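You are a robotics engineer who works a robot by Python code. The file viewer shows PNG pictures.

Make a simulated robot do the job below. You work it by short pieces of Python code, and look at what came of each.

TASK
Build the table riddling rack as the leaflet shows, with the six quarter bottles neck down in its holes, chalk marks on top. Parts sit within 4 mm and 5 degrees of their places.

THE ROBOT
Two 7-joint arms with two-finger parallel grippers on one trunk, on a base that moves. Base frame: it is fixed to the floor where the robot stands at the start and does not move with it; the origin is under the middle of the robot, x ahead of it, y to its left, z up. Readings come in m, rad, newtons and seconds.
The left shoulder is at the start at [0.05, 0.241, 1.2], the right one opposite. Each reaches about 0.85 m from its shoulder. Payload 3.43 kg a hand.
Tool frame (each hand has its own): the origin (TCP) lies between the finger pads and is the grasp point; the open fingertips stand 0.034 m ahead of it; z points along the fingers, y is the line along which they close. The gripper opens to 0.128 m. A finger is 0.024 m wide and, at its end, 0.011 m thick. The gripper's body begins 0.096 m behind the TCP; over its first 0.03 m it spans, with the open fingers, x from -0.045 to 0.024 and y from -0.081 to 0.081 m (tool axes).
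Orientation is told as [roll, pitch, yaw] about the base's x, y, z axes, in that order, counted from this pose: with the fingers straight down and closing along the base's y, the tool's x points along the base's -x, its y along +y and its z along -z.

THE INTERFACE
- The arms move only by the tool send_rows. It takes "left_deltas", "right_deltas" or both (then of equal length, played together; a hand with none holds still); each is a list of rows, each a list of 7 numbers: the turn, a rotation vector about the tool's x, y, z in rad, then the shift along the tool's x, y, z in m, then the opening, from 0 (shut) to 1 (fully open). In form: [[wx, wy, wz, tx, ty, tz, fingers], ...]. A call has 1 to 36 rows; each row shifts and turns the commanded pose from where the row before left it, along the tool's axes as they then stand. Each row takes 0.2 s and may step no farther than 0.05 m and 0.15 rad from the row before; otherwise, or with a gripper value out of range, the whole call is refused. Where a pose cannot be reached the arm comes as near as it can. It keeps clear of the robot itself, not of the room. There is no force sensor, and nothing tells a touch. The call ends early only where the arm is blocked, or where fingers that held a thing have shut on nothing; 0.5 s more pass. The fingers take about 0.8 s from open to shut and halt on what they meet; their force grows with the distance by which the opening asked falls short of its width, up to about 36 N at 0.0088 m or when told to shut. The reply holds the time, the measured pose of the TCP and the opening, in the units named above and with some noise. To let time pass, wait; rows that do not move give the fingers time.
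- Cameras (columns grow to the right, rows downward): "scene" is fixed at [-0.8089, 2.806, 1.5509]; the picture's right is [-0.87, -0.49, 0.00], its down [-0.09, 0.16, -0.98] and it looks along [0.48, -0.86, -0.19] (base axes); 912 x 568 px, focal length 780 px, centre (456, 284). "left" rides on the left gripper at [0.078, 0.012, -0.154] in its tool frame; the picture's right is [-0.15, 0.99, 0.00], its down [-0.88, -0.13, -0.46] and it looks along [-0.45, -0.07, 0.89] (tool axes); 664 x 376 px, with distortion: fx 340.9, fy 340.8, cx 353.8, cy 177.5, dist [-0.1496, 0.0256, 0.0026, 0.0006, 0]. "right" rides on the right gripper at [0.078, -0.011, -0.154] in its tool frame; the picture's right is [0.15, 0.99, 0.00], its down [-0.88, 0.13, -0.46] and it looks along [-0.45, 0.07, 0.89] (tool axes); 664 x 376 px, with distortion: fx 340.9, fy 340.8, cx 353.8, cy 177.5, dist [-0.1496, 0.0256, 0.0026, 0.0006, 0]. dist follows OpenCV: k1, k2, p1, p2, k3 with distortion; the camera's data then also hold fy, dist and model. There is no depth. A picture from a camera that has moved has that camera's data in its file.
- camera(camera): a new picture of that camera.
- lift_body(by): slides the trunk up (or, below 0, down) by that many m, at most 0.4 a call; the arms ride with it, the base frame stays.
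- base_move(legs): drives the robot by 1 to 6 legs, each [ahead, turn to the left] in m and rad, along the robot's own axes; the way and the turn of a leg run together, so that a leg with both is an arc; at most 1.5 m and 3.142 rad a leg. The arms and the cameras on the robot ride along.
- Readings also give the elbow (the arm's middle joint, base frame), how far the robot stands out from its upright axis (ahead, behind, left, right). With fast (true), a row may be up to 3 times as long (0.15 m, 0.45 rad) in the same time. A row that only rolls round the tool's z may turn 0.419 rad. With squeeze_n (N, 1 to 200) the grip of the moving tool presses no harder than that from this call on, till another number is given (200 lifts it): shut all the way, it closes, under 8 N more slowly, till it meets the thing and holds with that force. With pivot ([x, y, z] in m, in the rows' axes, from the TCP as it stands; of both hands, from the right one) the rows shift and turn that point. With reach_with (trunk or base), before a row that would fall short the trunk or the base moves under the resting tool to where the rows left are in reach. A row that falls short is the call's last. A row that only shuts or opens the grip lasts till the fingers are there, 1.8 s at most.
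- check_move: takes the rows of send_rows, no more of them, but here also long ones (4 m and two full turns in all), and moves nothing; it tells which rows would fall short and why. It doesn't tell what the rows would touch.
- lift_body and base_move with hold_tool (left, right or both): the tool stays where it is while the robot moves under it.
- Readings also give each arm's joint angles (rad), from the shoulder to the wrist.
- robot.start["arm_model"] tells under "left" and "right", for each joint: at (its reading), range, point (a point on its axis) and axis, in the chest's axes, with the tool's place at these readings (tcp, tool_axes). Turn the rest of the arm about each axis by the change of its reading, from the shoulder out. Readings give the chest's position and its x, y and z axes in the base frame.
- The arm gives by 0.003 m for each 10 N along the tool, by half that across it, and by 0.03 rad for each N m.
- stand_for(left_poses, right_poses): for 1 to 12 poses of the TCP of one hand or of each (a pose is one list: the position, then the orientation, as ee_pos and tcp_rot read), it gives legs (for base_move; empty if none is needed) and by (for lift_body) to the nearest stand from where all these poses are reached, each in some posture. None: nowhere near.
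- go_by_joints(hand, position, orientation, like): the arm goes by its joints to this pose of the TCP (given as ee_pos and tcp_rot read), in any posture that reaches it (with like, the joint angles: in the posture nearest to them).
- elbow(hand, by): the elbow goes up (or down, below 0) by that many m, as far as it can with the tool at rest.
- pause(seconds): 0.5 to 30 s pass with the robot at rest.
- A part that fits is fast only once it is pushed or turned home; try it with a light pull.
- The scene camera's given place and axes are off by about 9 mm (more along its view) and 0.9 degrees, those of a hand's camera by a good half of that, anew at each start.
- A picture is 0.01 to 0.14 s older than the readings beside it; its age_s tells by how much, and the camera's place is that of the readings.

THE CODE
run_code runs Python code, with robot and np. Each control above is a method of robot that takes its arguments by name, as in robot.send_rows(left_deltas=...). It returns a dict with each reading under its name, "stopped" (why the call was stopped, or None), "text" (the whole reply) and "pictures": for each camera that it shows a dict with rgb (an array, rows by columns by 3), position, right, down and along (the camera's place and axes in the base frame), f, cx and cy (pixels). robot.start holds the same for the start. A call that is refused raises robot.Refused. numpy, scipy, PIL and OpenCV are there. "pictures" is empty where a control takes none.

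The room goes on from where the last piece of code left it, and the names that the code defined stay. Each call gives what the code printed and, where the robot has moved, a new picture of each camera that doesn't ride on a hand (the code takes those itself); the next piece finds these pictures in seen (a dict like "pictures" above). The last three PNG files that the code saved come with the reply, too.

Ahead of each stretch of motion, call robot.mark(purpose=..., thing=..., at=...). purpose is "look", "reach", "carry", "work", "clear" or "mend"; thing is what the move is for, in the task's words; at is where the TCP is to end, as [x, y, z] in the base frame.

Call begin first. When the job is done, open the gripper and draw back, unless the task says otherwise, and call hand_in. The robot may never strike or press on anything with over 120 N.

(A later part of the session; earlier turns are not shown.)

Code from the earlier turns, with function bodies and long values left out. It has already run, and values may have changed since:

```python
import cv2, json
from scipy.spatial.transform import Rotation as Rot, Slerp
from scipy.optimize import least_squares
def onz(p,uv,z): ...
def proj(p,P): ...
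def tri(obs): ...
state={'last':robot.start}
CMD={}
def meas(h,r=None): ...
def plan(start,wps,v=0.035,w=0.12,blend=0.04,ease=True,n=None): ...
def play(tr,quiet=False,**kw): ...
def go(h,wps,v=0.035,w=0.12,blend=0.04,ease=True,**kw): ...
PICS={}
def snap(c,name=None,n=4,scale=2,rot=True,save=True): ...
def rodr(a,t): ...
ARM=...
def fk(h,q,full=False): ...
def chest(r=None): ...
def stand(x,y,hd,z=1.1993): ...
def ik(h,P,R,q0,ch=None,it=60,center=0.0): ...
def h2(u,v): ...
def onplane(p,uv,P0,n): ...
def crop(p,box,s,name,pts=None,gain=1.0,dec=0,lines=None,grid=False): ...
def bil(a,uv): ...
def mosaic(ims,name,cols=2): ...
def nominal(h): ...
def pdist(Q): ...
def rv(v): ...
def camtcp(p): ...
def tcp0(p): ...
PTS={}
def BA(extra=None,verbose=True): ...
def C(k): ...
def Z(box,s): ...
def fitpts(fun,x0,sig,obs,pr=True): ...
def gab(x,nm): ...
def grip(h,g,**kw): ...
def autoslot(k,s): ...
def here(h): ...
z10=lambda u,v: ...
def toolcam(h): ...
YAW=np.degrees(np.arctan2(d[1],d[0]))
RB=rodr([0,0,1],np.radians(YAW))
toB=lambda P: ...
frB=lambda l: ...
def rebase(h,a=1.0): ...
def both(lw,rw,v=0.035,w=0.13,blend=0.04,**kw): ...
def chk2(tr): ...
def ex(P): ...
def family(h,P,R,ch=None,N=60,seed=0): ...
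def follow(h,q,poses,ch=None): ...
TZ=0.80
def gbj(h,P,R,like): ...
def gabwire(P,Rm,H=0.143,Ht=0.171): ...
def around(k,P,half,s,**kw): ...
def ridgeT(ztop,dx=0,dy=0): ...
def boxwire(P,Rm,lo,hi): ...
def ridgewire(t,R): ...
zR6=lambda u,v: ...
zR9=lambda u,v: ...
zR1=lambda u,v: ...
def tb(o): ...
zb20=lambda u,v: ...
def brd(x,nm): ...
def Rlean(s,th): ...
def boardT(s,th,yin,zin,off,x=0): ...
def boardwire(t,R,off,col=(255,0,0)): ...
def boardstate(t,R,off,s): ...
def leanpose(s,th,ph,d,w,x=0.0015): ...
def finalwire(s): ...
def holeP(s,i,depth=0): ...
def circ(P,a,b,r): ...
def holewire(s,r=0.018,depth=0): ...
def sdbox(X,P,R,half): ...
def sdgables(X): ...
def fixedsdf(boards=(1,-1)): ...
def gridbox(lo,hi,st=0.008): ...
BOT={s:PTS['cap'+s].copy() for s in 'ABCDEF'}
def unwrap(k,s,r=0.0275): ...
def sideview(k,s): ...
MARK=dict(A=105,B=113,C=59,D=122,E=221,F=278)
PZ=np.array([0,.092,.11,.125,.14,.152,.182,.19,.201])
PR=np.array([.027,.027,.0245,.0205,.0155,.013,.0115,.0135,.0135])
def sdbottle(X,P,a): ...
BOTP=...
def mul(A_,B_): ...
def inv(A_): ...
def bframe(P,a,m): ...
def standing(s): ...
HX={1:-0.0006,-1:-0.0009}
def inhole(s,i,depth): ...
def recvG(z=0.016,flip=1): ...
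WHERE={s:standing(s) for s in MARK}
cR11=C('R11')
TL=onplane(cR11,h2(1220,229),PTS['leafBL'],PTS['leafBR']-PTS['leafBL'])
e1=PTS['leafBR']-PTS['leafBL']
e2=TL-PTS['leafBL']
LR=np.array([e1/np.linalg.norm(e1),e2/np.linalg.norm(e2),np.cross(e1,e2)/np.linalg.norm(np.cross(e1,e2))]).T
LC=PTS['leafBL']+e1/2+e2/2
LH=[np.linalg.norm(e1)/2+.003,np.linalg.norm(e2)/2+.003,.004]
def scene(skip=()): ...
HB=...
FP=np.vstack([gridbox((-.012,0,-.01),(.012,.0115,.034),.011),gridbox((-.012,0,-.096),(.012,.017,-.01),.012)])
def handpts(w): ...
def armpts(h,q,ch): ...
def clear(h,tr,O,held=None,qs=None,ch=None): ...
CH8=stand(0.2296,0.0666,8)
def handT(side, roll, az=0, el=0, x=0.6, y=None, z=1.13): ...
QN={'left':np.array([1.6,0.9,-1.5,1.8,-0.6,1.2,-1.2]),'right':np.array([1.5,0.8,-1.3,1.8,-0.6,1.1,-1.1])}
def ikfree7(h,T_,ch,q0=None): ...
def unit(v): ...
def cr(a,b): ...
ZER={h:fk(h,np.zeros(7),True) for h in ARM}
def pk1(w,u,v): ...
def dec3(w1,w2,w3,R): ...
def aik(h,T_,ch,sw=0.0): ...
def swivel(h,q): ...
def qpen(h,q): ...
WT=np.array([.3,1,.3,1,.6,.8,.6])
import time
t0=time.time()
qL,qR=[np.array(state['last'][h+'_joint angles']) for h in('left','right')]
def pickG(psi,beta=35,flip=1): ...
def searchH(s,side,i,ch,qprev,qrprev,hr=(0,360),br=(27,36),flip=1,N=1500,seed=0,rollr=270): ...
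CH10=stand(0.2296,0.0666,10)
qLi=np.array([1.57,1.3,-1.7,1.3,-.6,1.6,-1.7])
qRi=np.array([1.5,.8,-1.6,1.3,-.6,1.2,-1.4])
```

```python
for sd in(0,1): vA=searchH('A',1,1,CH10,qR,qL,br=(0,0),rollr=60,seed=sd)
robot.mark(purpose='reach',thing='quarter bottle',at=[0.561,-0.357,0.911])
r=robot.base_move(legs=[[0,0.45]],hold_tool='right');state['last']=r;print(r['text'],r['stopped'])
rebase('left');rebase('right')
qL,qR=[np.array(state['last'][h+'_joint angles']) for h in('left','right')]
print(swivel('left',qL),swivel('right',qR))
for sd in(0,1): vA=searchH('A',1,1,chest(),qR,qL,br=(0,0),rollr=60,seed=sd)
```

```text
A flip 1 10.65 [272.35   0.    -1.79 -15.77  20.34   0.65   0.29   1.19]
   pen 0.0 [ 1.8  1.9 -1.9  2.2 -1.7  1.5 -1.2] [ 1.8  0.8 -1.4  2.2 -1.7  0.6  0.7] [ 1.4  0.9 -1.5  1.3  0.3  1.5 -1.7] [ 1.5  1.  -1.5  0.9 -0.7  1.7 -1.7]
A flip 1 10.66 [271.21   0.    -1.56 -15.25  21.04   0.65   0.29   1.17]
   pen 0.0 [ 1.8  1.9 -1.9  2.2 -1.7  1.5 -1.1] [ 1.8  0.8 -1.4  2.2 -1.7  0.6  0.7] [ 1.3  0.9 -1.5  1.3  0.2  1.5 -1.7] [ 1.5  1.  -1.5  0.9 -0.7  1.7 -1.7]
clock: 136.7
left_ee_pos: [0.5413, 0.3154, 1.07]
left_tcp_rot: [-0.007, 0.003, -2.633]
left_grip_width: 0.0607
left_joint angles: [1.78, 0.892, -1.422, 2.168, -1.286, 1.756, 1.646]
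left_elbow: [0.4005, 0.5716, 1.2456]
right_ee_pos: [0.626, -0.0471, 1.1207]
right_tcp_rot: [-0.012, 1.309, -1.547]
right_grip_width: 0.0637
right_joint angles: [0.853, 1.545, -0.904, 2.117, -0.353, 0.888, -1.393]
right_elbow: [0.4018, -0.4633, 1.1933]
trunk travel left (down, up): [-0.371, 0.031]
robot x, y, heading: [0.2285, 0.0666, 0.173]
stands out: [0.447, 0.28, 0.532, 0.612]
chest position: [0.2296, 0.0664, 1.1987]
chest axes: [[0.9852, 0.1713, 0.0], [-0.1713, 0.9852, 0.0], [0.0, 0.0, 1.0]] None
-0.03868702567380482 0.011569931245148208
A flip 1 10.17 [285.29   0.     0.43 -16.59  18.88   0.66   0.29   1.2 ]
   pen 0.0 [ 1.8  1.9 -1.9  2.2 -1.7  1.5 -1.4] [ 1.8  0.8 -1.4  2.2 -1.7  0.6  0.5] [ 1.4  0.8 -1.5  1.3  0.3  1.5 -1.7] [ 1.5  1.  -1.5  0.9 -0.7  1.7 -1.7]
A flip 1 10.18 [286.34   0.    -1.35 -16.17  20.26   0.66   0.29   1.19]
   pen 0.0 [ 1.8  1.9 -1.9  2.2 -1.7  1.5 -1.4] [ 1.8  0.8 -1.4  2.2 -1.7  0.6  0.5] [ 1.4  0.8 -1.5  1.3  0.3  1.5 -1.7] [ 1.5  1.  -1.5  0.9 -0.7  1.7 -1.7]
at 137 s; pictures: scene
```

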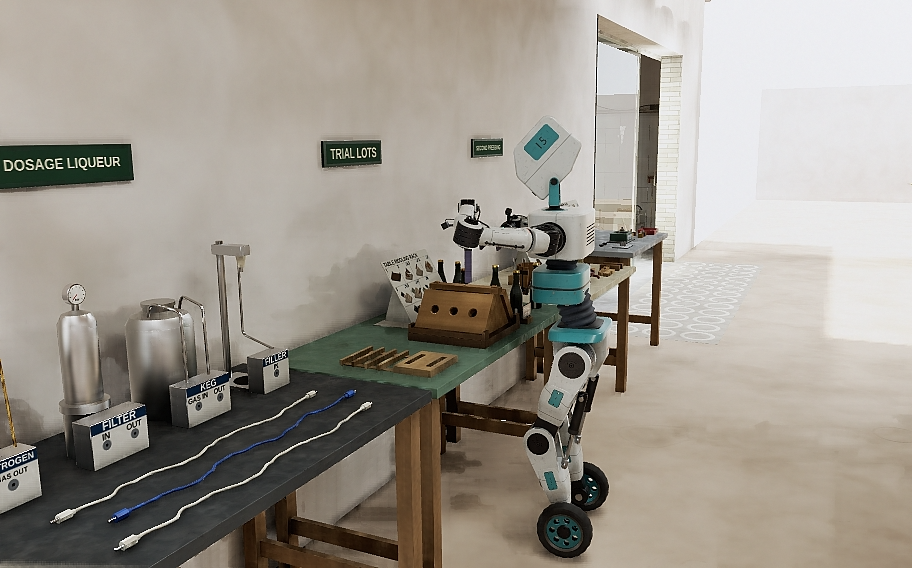

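```python
def jway(h,Ta,Tb,ga=None,gb=None,n=6,ch=None,lift=0.0,mix=0.5):
    ch=ch or chest();qa,qb=aik(h,Ta,ch),aik(h,Tb,ch);out=[]
    for t in np.linspace(0,1,n+1)[1:-1]:
        p_,R_=fk(h,qa+(qb-qa)*t);p_=ch[0]+ch[1]@p_;pl=Ta[0]+(Tb[0]-Ta[0])*t;p_=pl+(p_-pl)*mix;p_[2]=max(p_[2],pl[2])+lift*np.sin(np.pi*t)
        u,_,vt=np.linalg.svd(ch[1]@R_);out.append((p_,u@vt,None if gb is None else ga+(gb-ga)*t))
    return out+[(Tb[0],Tb[1],gb)]
def sh(T_,d): return T_[0]+np.array(d,float),T_[1]
def back(T_,d): return T_[0]-T_[1][:,2]*d,T_[1]
def wg(T_,w): return T_[0],T_[1],w/0.128
def qrange(h,tr,ch=None):
    qs=[aik(h,P,ch or chest()) for P in tr]
    if any(q is None for q in qs): print(h,'out of reach at',[i for i,q in enumerate(qs) if q is None]);return None
    qs=np.array(qs);print(h,'qmin',qs.min(0).round(2),'qmax',qs.max(0).round(2));return qs
def pad(tr):
    n=max(len(v) for v in tr.values());return {h:v+[v[-1]]*(n-len(v)) for h,v in tr.items()}
def cat(*trs):
    out={'left':[],'right':[]}
    for tr in trs:
        n=max(len(v) for v in tr.values())
        for h in out:
            v=tr.get(h) or [out[h][-1] if out[h] else CMD[h]];out[h]=out[h]+v+[v[-1]]*(n-len(v))
    return out
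def sync(sa,wa,sb,wb,**kw):
    n=max(len(plan(sa,wa,**kw)),len(plan(sb,wb,**kw)));return plan(sa,wa,n=n,**kw),plan(sb,wb,n=n,**kw)
s='A';G=pickG(285-MARK[s],0);H=handT(1,0,-16,17,0.66,0.29,1.16);Tp=mul(standing(s),G);RG=recvG(0.022)
t1=plan(CMD['right'],[wg(sh(Tp,[0.005,0.03,0.16]),0.085),wg(sh(Tp,[0,0,0.11]),0.085)],v=0.04,w=0.14,blend=0.03)
t2=plan(t1[-1],[wg(Tp,0.07)])
t3,t3l=sync(t2[-1],[sh(Tp,[0.003,0.003,0.09])]+jway('right',sh(Tp,[0.01,0.02,0.16]),mul(H,G),n=4),CMD['left'],jway('left',CMD['left'],back(mul(H,RG),0.085),CMD['left'][2],0.085/.128),v=0.04,w=0.14,blend=0.03)
t4=plan(t3l[-1],[wg(mul(H,RG),0.07)])
O=scene(('A',))
print(clear('right',t1+t2,scene(),qs=qrange('right',t1+t2)));print(clear('right',t3,O,inv(G),qrange('right',t3)));print(clear('left',t3l+t4,O,qs=qrange('left',t3l+t4)))
print(len(t1),len(t2),len(t3),len(t4))
chk2(cat({'right':t1+t2},{'right':t3,'left':t3l},{'left':t4}))
```

```text
right qmin [ 0.17  1.56 -1.93  2.07 -1.72  0.93 -1.38] qmax [ 1.8   1.94 -0.19  2.21 -0.4   1.7  -1.2 ]
{'hand': (0.006, 'bottleA', 18), 'arm': (0.096, 'bottleA', 18)}
right qmin [ 0.17  0.82 -2.62  2.2  -1.95  0.46 -1.38] qmax [ 3.02  1.93  0.23  2.38 -1.21  1.6   0.6 ]
{'hand': (0.054, 'bottleC', 7), 'held': (0.01, 'table', 0), 'arm': (0.185, 'bottleC', 0)}
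left qmin [ 1.29  0.77 -1.59  0.94 -1.24  1.53 -1.75] qmax [ 1.84  0.9  -1.47  2.14  0.18  1.89  1.58]
{'hand': (0.058, 'ridge', 0), 'arm': (0.197, 'board1', 31)}
13 6 27 5
51 every row is in reach
at 137 s; pictures: scene
```

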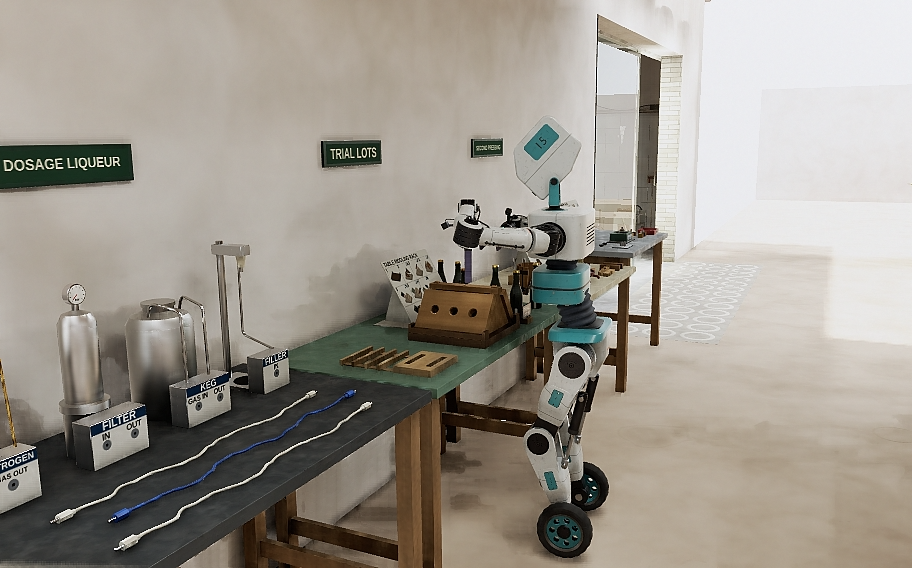

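```python
def botwire(T_,c=None,col=(255,0,0)):
    P,R=T_;Ls=[circ(P+R[:,2]*z,R[:,0],R[:,1],r) for z,r in((0.002,.0268),(.2005,.0125))]
    a=np.radians(np.linspace(-13,13,4));m=[[.0272*np.cos(t),.0272*np.sin(t),.003] for t in a]+[[.0272*np.cos(t),.0272*np.sin(t),.046] for t in a[::-1]];m.append(m[0]);Ls.append(P+np.array(m)@R.T)
    if c is not None:
        v=R.T@(c['position']-P);d=np.hypot(v[0],v[1]);az=np.arctan2(v[1],v[0])
        if d>.028:
            for sg in(1,-1):
                t=az+sg*np.arccos(.027/d);Ls.append(P+np.array([[.027*np.cos(t),.027*np.sin(t),z] for z in(0,.092)])@R.T)
    return [(l,col) for l in Ls]
robot.mark(purpose='reach',thing='quarter bottle',at=list(Tp[0]))
r=play({'right':t1})
p=snap('right','R20',save=False);c=C('R20')
crop(c,(200,0,520,310),4,'a.png',lines=botwire(standing(s),c),gain=1.5);
```

```text
right pos [ 0.5594 -0.3579  1.0202] rpy [  0.1  -0.2 -75.2] grip 0.0846 err mm [-1.8 -0.8 -0.8] deg [-0.21 -0.11 -0.23] q [ 0.91  2.05 -0.91  2.2  -1.31  1.44 -1.43]
at 140 s; pictures: scene, a.png
```

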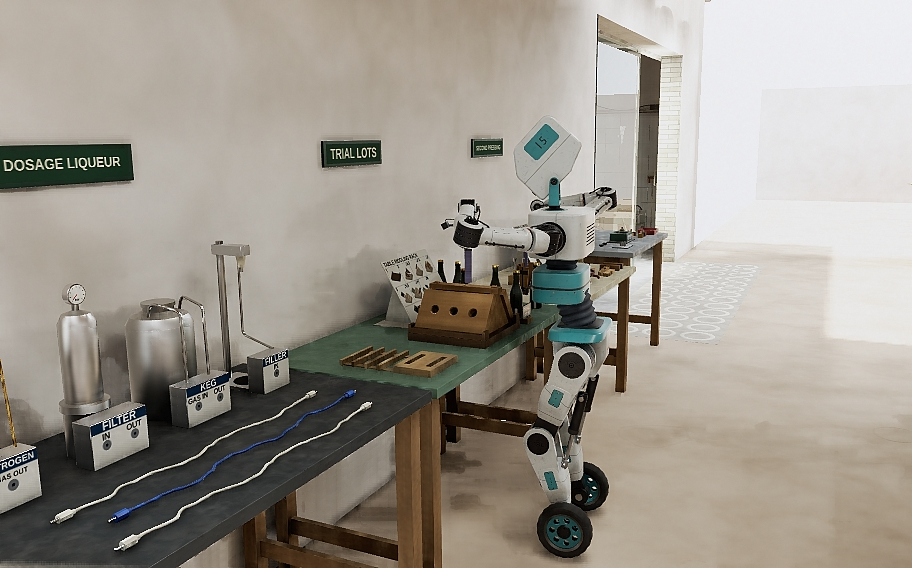

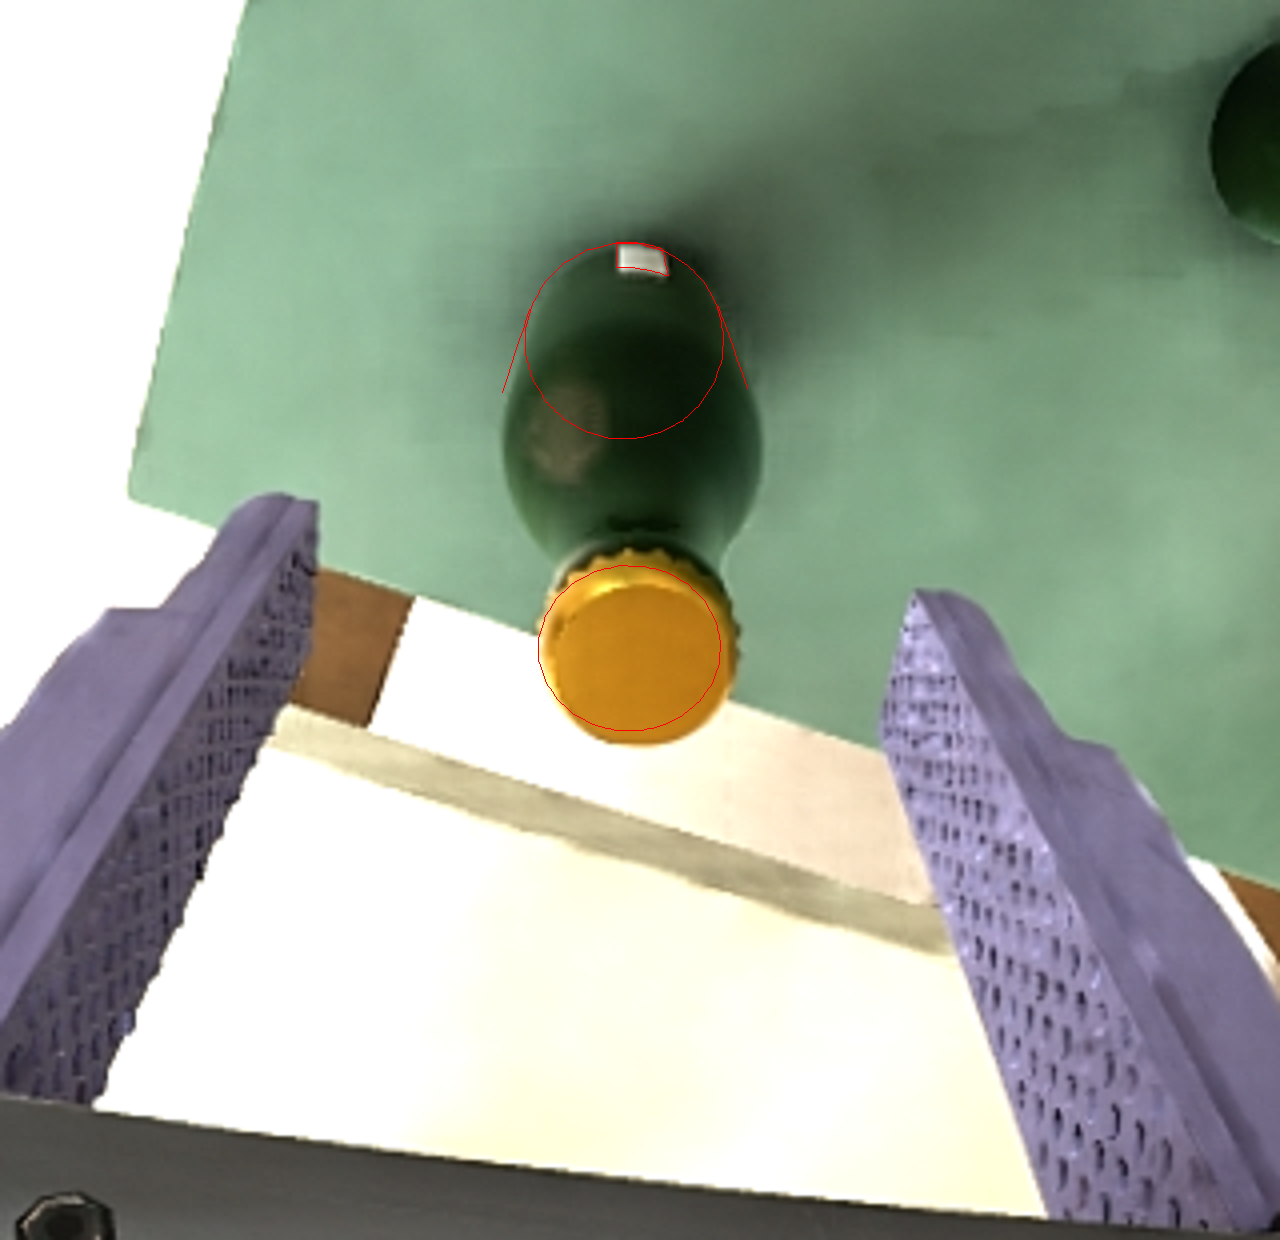

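```python
BOT['A'][:2]=onz(c,Z((200,0),4)(640,658),1.0005)[:2];print(BOT['A']);WHERE['A']=standing('A')
Tp=mul(standing(s),G);rebase('right',0.8)
r=go('right',[wg(Tp,0.07)],v=0.028)
r=grip('right',0)
p=snap('right','R21',save=False);c=C('R21')
Gact=mul(inv(standing(s)),(c['tcp'],c['R']));print(Gact[0])
crop(c,(200,0,520,310),3,'a.png',lines=botwire(standing(s),c),gain=1.5)
t3,t3l=sync(CMD['right'],[sh(Tp,[0.003,0.003,0.09])]+jway('right',sh(Tp,[0.01,0.02,0.16]),mul(H,G),n=4),CMD['left'],jway('left',CMD['left'],back(mul(H,RG),0.085),CMD['left'][2],0.085/.128),v=0.04,w=0.14,blend=0.03)
ok=chk2({'right':t3,'left':t3l})
```

```text
[ 0.563  -0.3575  1.0006]
right pos [ 0.5639 -0.3561  0.9124] rpy [  0.2   0.4 -74.7] grip 0.0696 err mm [0.9 1.4 1.4] deg [ 0.43 -0.06  0.29] q [ 0.78  1.94 -1.16  2.18 -1.54  1.14 -1.37]
right pos [ 0.5643 -0.3557  0.9122] rpy [  0.1   0.4 -74.7] grip 0.0544 err mm [1.3 1.8 1.2] deg [0.4  0.05 0.29] q [ 0.78  1.94 -1.16  2.18 -1.54  1.14 -1.37]
[ 0.0014 -0.0016  0.112 ]
27 every row is in reach
at 143 s; pictures: scene, a.png
```

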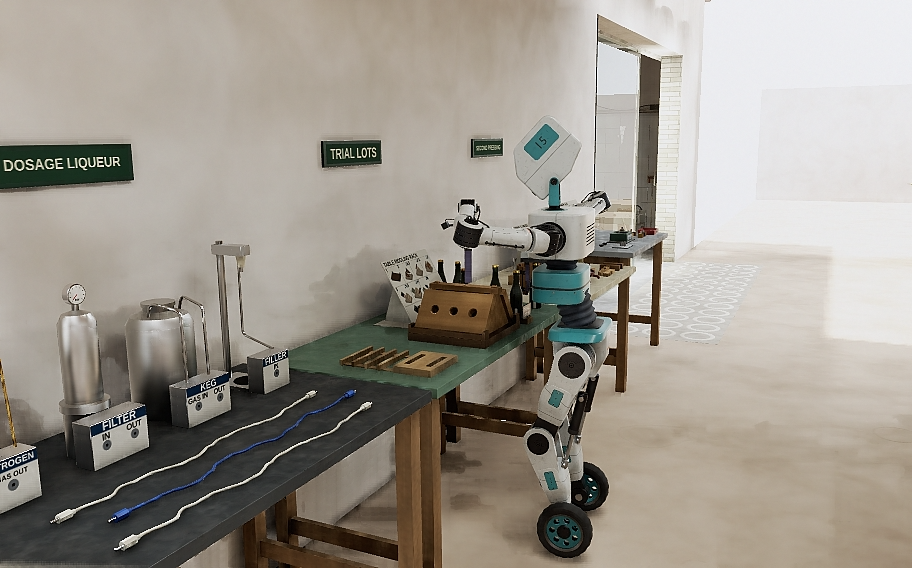

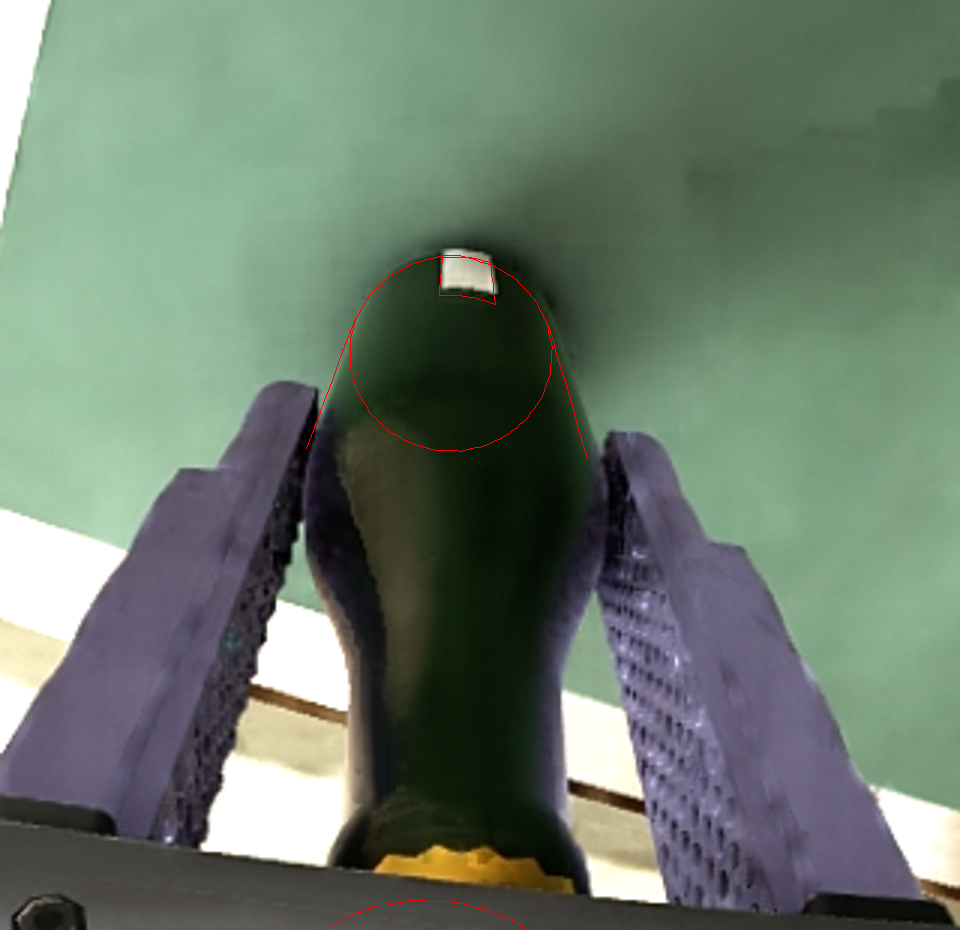

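```python
def markpx(p,box=(200,0,520,300)):
    a=p['rgb'][box[1]:box[3],box[0]:box[2]].astype(int);m=((a.min(2)>90)&(np.abs(a[...,0]-a[...,1])<22)).astype(np.uint8)
    n,lab,st,ce=cv2.connectedComponentsWithStats(m);return [(int(st[i,4]),(ce[i]+box[:2]).round(1)) for i in range(1,n) if 60<st[i,4]<3000]
robot.mark(purpose='carry',thing='quarter bottle',at=list(mul(H,G)[0]))
r=play({'right':t3[:13],'left':t3l[:13]})
p=snap('right','R22',save=False,n=2);c=C('R22');m0,m1=markpx(PICS['R21'],(335,70,380,110)),markpx(p,(335,70,380,110));print(m0,m1)
if len(m1) and min(np.abs(m[1]-m0[0][1]).max() for m in m1)<4 and not r['stopped'] and chk2({'right':t3[13:],'left':t3l[13:]}):
    r=play({'right':t3[13:],'left':t3l[13:]})
    p=snap('right','R22',save=False);c=C('R22')
Tb=mul((c['tcp'],c['R']),inv(G))
p=snap('left','L40',save=False);cl=C('L40')
mosaic([crop(c,(180,0,540,310),2.6,None,lines=botwire(Tb,c),gain=1.5),crop(cl,(180,0,540,310),2.6,None,lines=botwire(Tb,cl),gain=1.5,dec=10)],'a.png')
```

```text
right pos [ 0.6503 -0.1558  1.1152] rpy [ 20.9  22.4 -90.1] grip 0.0544 err mm [ 1.3  1.7 -0.1] deg [0.18 0.35 0.24] q [ 0.95  1.53 -0.45  2.31 -1.35  1.44 -0.51]
left pos [0.5799 0.3055 1.1044] rpy [ 58.    1.3 138.4] grip 0.0745 err mm [-0.5  0.1 -1.5] deg [-0.16  0.13  0.08] q [ 1.38  0.77 -1.17  1.39 -0.7   1.96  0.01]
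[(183, array([354.9,  90.1]))] [(235, array([355.5,  89.7])), (135, array([374.6,  99.2]))]
14 every row is in reach
right pos [0.6374 0.1872 1.1946] rpy [   0.1   73.1 -102.2] grip 0.0544 err mm [0.4 0.8 2.1] deg [ 0.04 -0.04  0.2 ] q [ 1.05  0.54 -0.74  2.23 -1.96  1.02  0.26]
left pos [0.6723 0.3494 1.1418] rpy [-179.7   73.1 -102.4] grip 0.0857 err mm [-0.8  0.6  0.2] deg [ 0.03 -0.09 -0.11] q [ 0.94  0.61 -0.61  0.94 -0.39  1.87 -1.37]
at 150 s; pictures: scene, a.png
```

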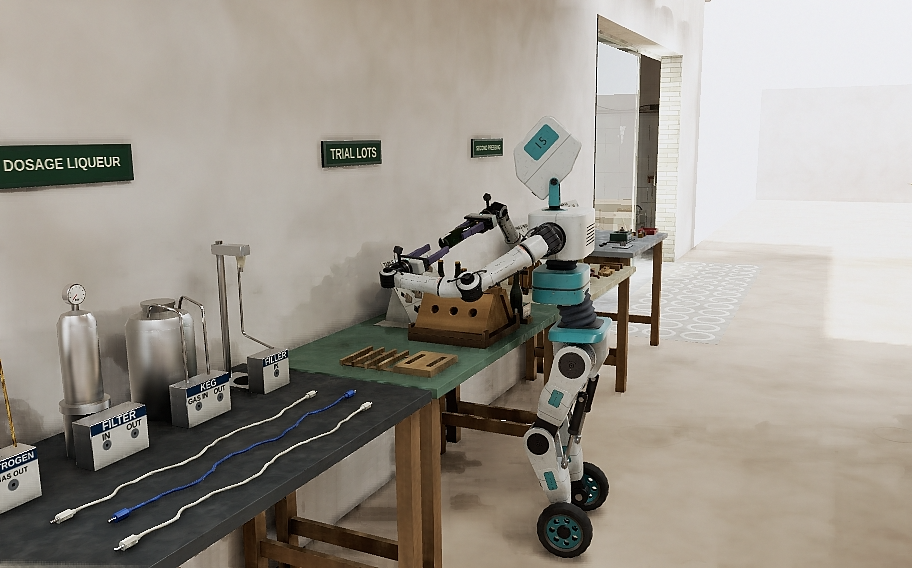

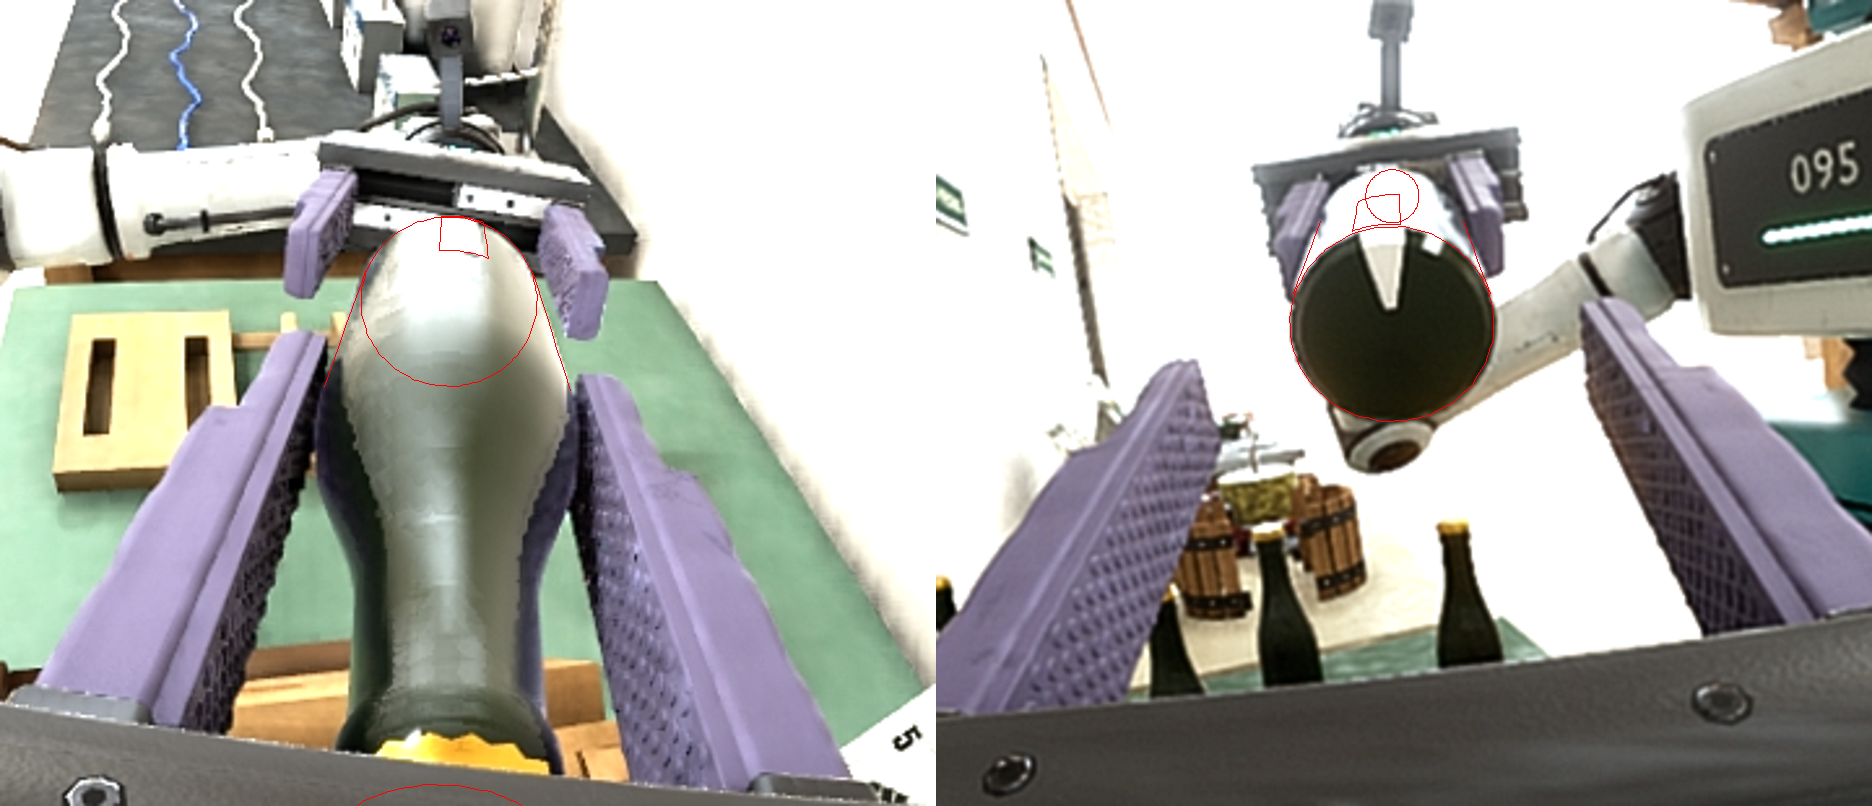

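```python
print(state['last']['left_elbow'],state['last']['right_elbow'])
rebase('left',0.7)
robot.mark(purpose='reach',thing='quarter bottle',at=list(mul(Tb,RG)[0]))
r=go('left',[wg(mul(Tb,RG),0.07)],v=0.028)
t,R=here('left');print(mul(inv(Tb),(t,R))[0])
r=grip('left',0)
p=snap('right','R23',save=False);c=C('R23');Tb=mul((c['tcp'],c['R']),inv(G))
p=snap('left','L41',save=False);cl=C('L41');HG=mul(inv((cl['tcp'],cl['R'])),Tb);print(HG)
mosaic([crop(c,(180,0,540,310),2.6,None,lines=botwire(Tb,c),gain=1.0),crop(cl,(180,0,540,310),2.6,None,lines=botwire(Tb,cl),gain=1.0,dec=10)],'a.png')
```

```text
[0.4247, 0.5159, 1.0609] [0.5851, -0.267, 1.077]
left pos [0.6563 0.2716 1.1676] rpy [-179.5   73.2 -101.8] grip 0.0699 err mm [ 0.5  0.6 -1.3] deg [ 0.12 -0.13  0.13] q [ 0.85  0.63 -0.62  1.31 -0.38  1.57 -1.33]
[-0.0012 -0.0008  0.021 ]
left pos [0.6567 0.2716 1.1677] rpy [-179.7   73.  -102. ] grip 0.0546 err mm [ 0.9  0.6 -1.2] deg [-0.03 -0.02  0.12] q [ 0.85  0.63 -0.62  1.31 -0.38  1.57 -1.33]
(array([ 0.0006,  0.0015, -0.0208]), array([[ 1.    ,  0.0074,  0.0011],
       [-0.0074,  1.    ,  0.0018],
       [-0.0011, -0.0018,  1.    ]]))
at 153 s; pictures: scene, a.png
```

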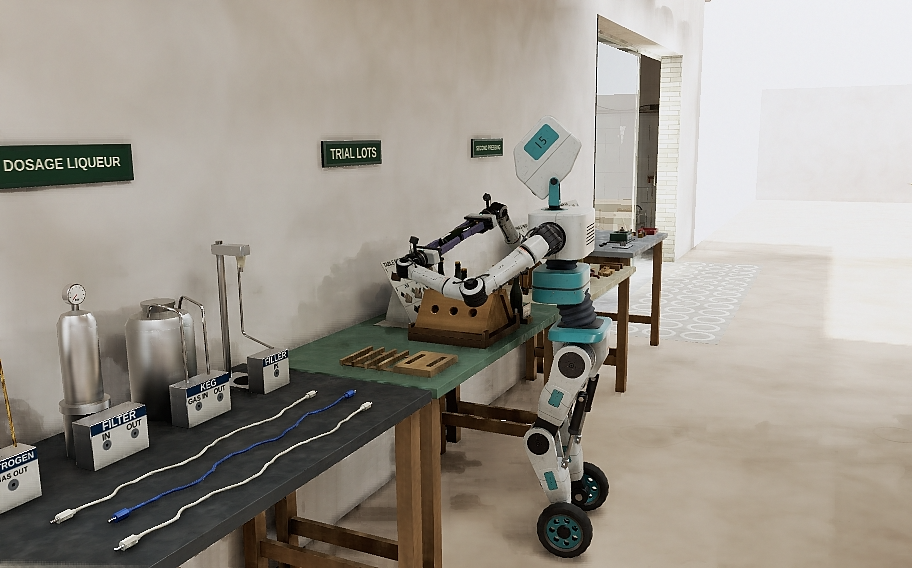

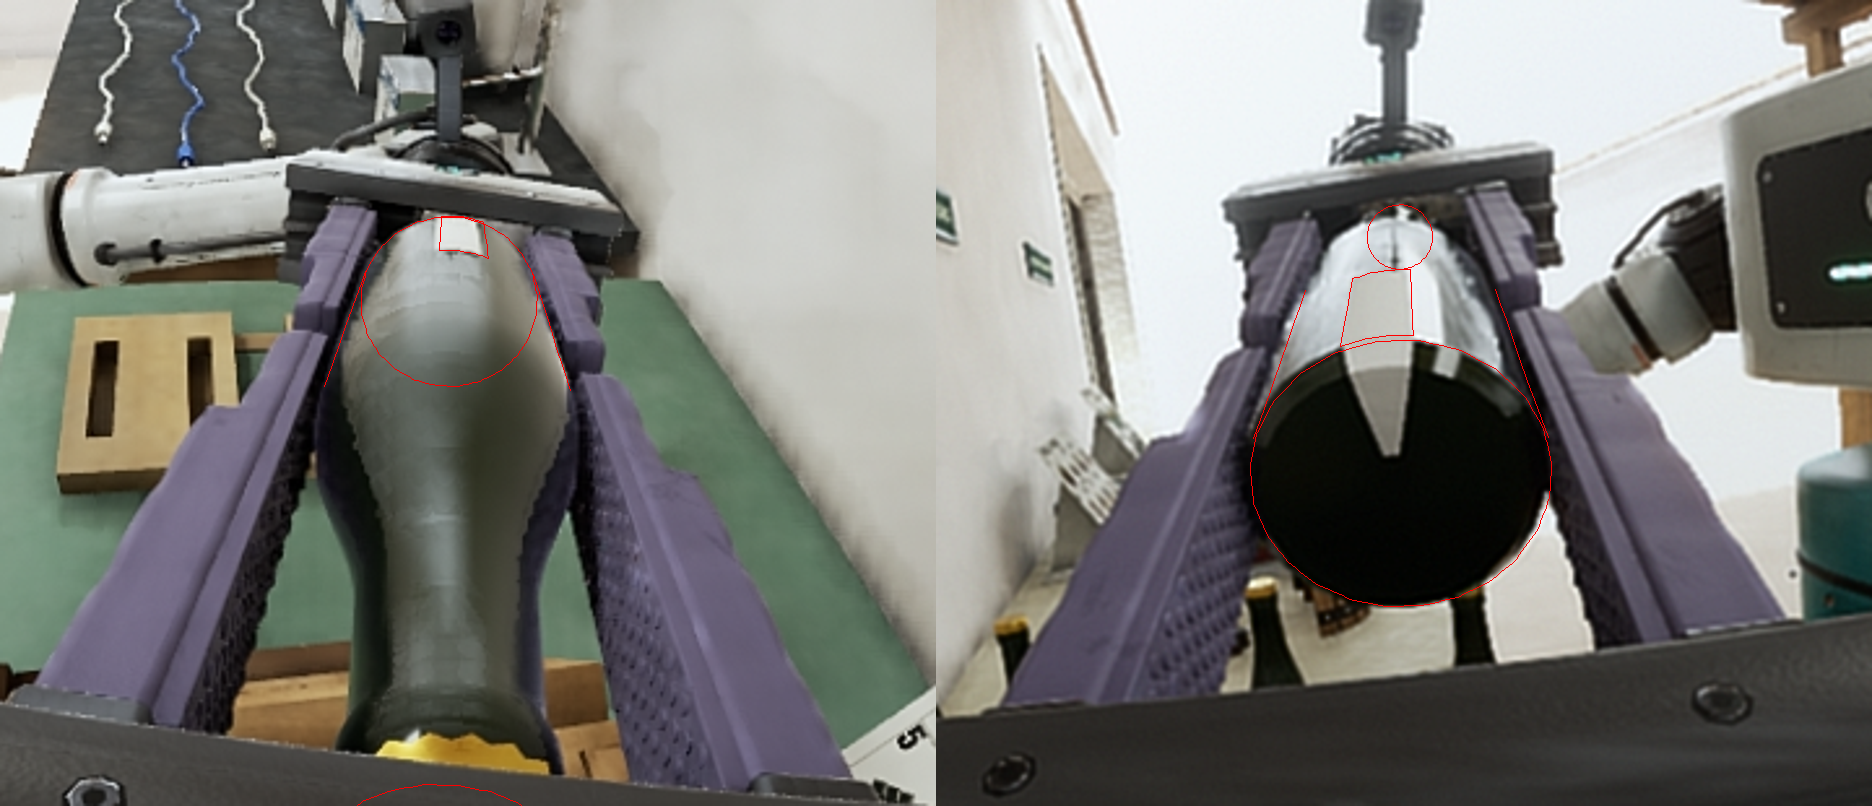

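```python
def emul(h,q,tr,ch=None,W=None):
    c,Cm=ch or chest();q=np.array(q,float);out=[];rng=ARM[h]['rng'];W=np.diag(W if W is not None else np.ones(7))
    for P in tr:
        Pp=Cm.T@(P[0]-c);Rr=Cm.T@P[1]
        for k in range(12):
            p,Rt,pts,axs=fk(h,q,True);e=np.r_[Pp-p,0.25*Rot.from_matrix(Rr@Rt.T).as_rotvec()]
            if np.linalg.norm(e)<3e-4: break
            J=np.vstack([np.cross(axs,p-pts).T,0.25*axs.T]);dq=W@J.T@np.linalg.solve(J@W@J.T+1e-4*np.eye(6),e);q=np.clip(q+dq*min(1,.15/np.abs(dq).max()),rng[:,0],rng[:,1])
        out.append(q)
    return np.array(out)
print(emul('right',[0.78,1.94,-1.16,2.18,-1.54,1.14,-1.37],t3)[[12,-1]],emul('left',qL,t3l)[[12,-1]])
HG=(np.array([0.0003,0,-0.021]),np.eye(3))
def insT(side,i,depth,HG): return mul(inhole(side,i,depth),inv(HG))
t5=plan(CMD['left'],[back(CMD['left'],0.07),insT(1,1,-0.05,HG),insT(1,1,-0.012,HG)],v=0.035,w=0.12,blend=0.025)
qs=emul('left',state['last']['left_joint angles'],t5);print(qs[-1],clear('left',t5,scene(('A',)),HG,qs))
robot.mark(purpose='clear',thing='quarter bottle',at=list(CMD['right'][0]))
r=grip('right',0.085/0.128)
p=snap('left','L42',save=False)
if chk2({'left':t5}):
    robot.mark(purpose='carry',thing='quarter bottle',at=list(insT(1,1,0.06,HG)[0]))
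    r=play({'left':t5})
def look2(rc,HG,tag,extra=[],gain=1.2):
    pk='right' if rc=='left' else 'left'
    snap(rc,tag+'a',save=False);snap(pk,tag+'b',save=False);a,b=C(tag+'a'),C(tag+'b');Tb=mul((a['tcp'],a['R']),HG)
    mosaic([crop(a,(230,20,480,270),3.6,None,lines=botwire(Tb,a)+extra,gain=gain,dec=10 if rc=='left' else 0),crop(b,(180,0,540,310),2.9,None,lines=botwire(Tb,b)+extra,gain=gain,dec=10 if pk=='left' else 0)],'a.png');return Tb
def relhole(Tb,side,i):
    T0=inhole(side,i,0);tip=T0[1].T@(Tb[0]+Tb[1][:,2]*.201-T0[0])-[0,0,.201];print('tip up,side,depth mm',(tip*1000).round(1),'rot',np.degrees(Rot.from_matrix(T0[1].T@Tb[1]).as_rotvec()).round(2));return tip
Tb=look2('left',HG,'A1',holewire(1));relhole(Tb,1,1)
```

```text
[[ 0.9624  1.5545 -0.4722  2.3189 -1.3453  1.4114 -0.5111]
 [ 1.0278  0.5455 -0.7314  2.2376 -1.9735  1.0175  0.2575]] [[ 1.3828  0.7645 -1.1665  1.3853 -0.7038  1.9618  0.0174]
 [ 0.9447  0.6161 -0.6364  0.9398 -0.3749  1.8687 -1.3867]]
[ 1.119   0.9129 -0.8326  0.9788 -1.031   1.7977 -1.5557] {'hand': (0.137, 'board1', 0), 'held': (0.012, 'board1', 12), 'arm': (0.188, 'gables', 0)}
right pos [0.6381 0.1877 1.1955] rpy [  -1.    73.1 -103.3] grip 0.0852 err mm [1.1 1.3 3. ] deg [0.17 0.25 0.15] q [ 1.04  0.54 -0.74  2.23 -1.96  1.02  0.26]
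13 every row is in reach
left pos [0.6797 0.4723 1.0216] rpy [-0.1 54.6 93.7] grip 0.0546 err mm [ 0.8 -1.1 -1.8] deg [ 0.4  -0.04  0.35] q [ 1.11  0.91 -0.81  0.99 -1.05  1.79 -1.54]
tip up,side,depth mm [ -2.3  -1.3 -10. ] rot [ 0.22 -0.38 -0.16]
at 157 s; pictures: scene
```

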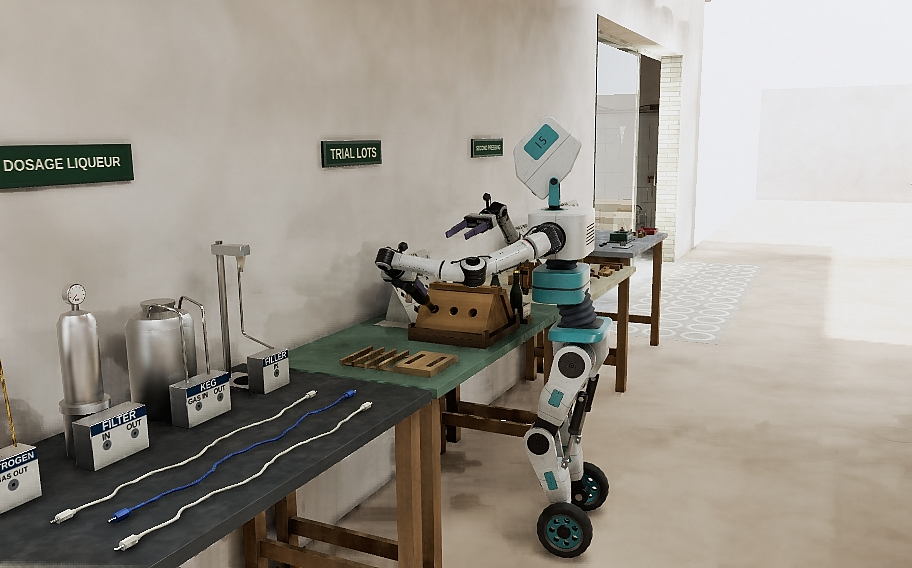

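View /workdir/runs/start0/a.png

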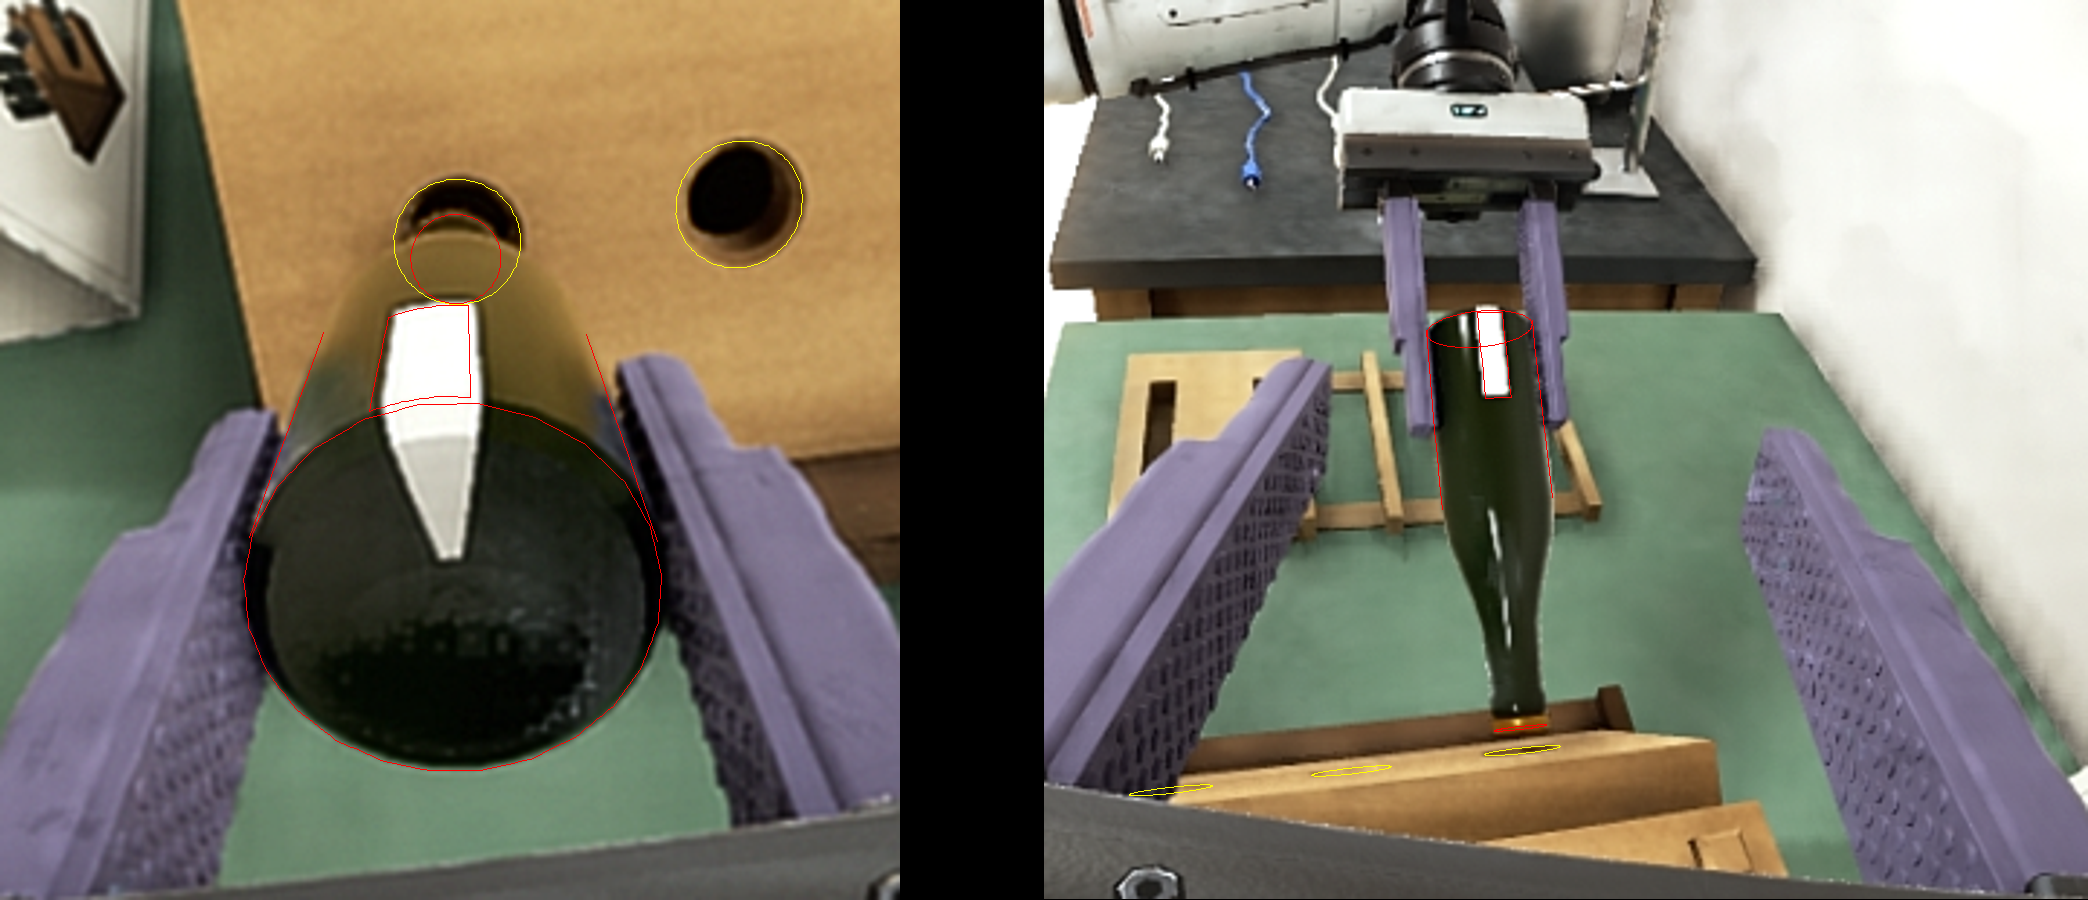

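```python
def markaz(c,Tb,z0=0.012,z1=0.035,span=40):
    az=np.radians(np.arange(-span,span,0.25));zs=np.linspace(z0,z1,8);A_,Z_=np.meshgrid(az,zs)
    X=Tb[0]+np.stack([.0276*np.cos(A_),.0276*np.sin(A_),Z_],-1)@Tb[1].T;uv=proj(c,X.reshape(-1,3)).reshape(*A_.shape,2)
    g=bil(c['rgb'][...,2].astype(float),uv).mean(0);d=np.gradient(g);n=int(24/.25);sc=[(d[i:i+1].max()-d[i+n-10:i+n+14].min()) for i in range(len(d)-n-14)];i=int(np.argmax(sc));j=i+n-10+int(d[i+n-10:i+n+14].argmin())
    a,b=np.degrees(az[[i,j]]);print('mark from',a.round(1),'to',b.round(1));return (a+b)/2
def holefit(c,side,i):
    P,u,n=holeP(side,i);P=P+RB[:,0]*HX[side];rs=np.arange(.0162,.021,.0001);pts=[];g=c['rgb'][...,0].astype(float)
    for t in np.arange(0,6.28,.15):
        d=np.cos(t)*u+np.sin(t)*RB[:,0];v=bil(g,proj(c,P+np.outer(rs,d)));k=np.gradient(v).argmax()
        if 0<k<len(rs)-1: pts.append((np.cos(t),np.sin(t),1,rs[k]))
    pts=np.array(pts);s_=least_squares(lambda x:pts[:,:3]@x-pts[:,3],[0,0,.018],loss='soft_l1',f_scale=.0002).x;print('hole up,x,r mm',(s_*1000).round(1),len(pts));return s_
m1=markaz(C('A1a'),Tb);m2=markaz(C('A1b'),Tb);holefit(C('A1a'),1,0)
HG=(HG[0],rodr([0,0,1],np.radians(m1)))
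def insT(side,i,depth,HG,up=0.001,sd=0,pitch=0):
    T0=inhole(side,i,depth);piv=np.array([0,0,.201-depth+0.016]);Rp=rodr([0,1,0],np.radians(pitch));return mul(mul(T0,(np.array([up,sd,0])+piv-Rp@piv,Rp)),inv(HG))
rebase('left')
r=go('left',[insT(1,1,-0.003,HG),insT(1,1,0.012,HG)],v=0.006,blend=0.002)
relhole(mul(here('left'),HG),1,1)
```

```text
mark from -10.0 to 15.5
mark from -11.0 to 15.2
hole up,x,r mm [ 0.5 -0.2 17.9] 31
left pos [0.6796 0.4544 1.0128] rpy [ 3.8 55.1 97.9] grip 0.0546 err mm [-0.5  1.2  2.3] deg [-0.2  -0.08 -0.28] q [ 1.07  0.91 -0.81  1.05 -1.03  1.75 -1.48]
tip up,side,depth mm [2.5 1.1 9.4] rot [-0.2   0.17  0.24]
at 159 s; pictures: scene
```

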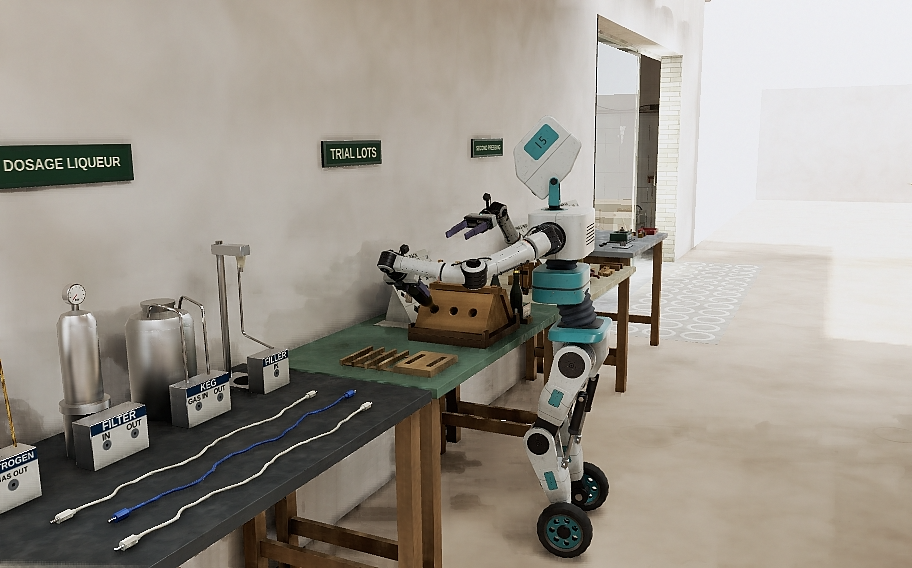

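```python
r=go('left',[insT(1,1,0.024,HG,-0.0005,-0.001)],v=0.008)
tip=relhole(mul(here('left'),HG),1,1)
if tip[2]>0.020:
    r=go('left',[insT(1,1,0.052,HG,-0.0005,-0.001)],v=0.008)
    tip=relhole(mul(here('left'),HG),1,1)
def look2(rc,HG,tag,extra=[],gain=1.2):
    pk='right' if rc=='left' else 'left'
    snap(rc,tag+'a',save=False);snap(pk,tag+'b',save=False);a,b=C(tag+'a'),C(tag+'b');Tb=mul((a['tcp'],a['R']),HG)
    mosaic([crop(a,(220,20,490,270),3.5,None,lines=botwire(Tb,a)+extra,gain=gain,dec=10 if rc=='left' else 0),crop(b,(190,0,530,310),2.8,None,lines=botwire(Tb,b)+extra,gain=gain,dec=10 if pk=='left' else 0)],'a.png');return Tb
Tb=look2('left',HG,'A2',holewire(1))
```

```text
left pos [0.6818 0.4459 1.004 ] rpy [ 4.  55.1 97.8] grip 0.0546 err mm [0.1 1.6 1.6] deg [-0.21 -0.01 -0.49] q [ 1.05  0.9  -0.82  1.07 -1.03  1.72 -1.48]
tip up,side,depth mm [ 0.6 -0.7 22. ] rot [-0.29  0.18  0.24]
left pos [0.6824 0.422  0.9879] rpy [ 4.  55.2 97.8] grip 0.0546 err mm [-0.6  0.6  1.6] deg [-0.27 -0.02 -0.49] q [ 1.    0.9  -0.82  1.14 -1.04  1.65 -1.46]
tip up,side,depth mm [ 1.2 -0.1 50.6] rot [-0.3   0.22  0.27]
at 161 s; pictures: scene, a.png
```

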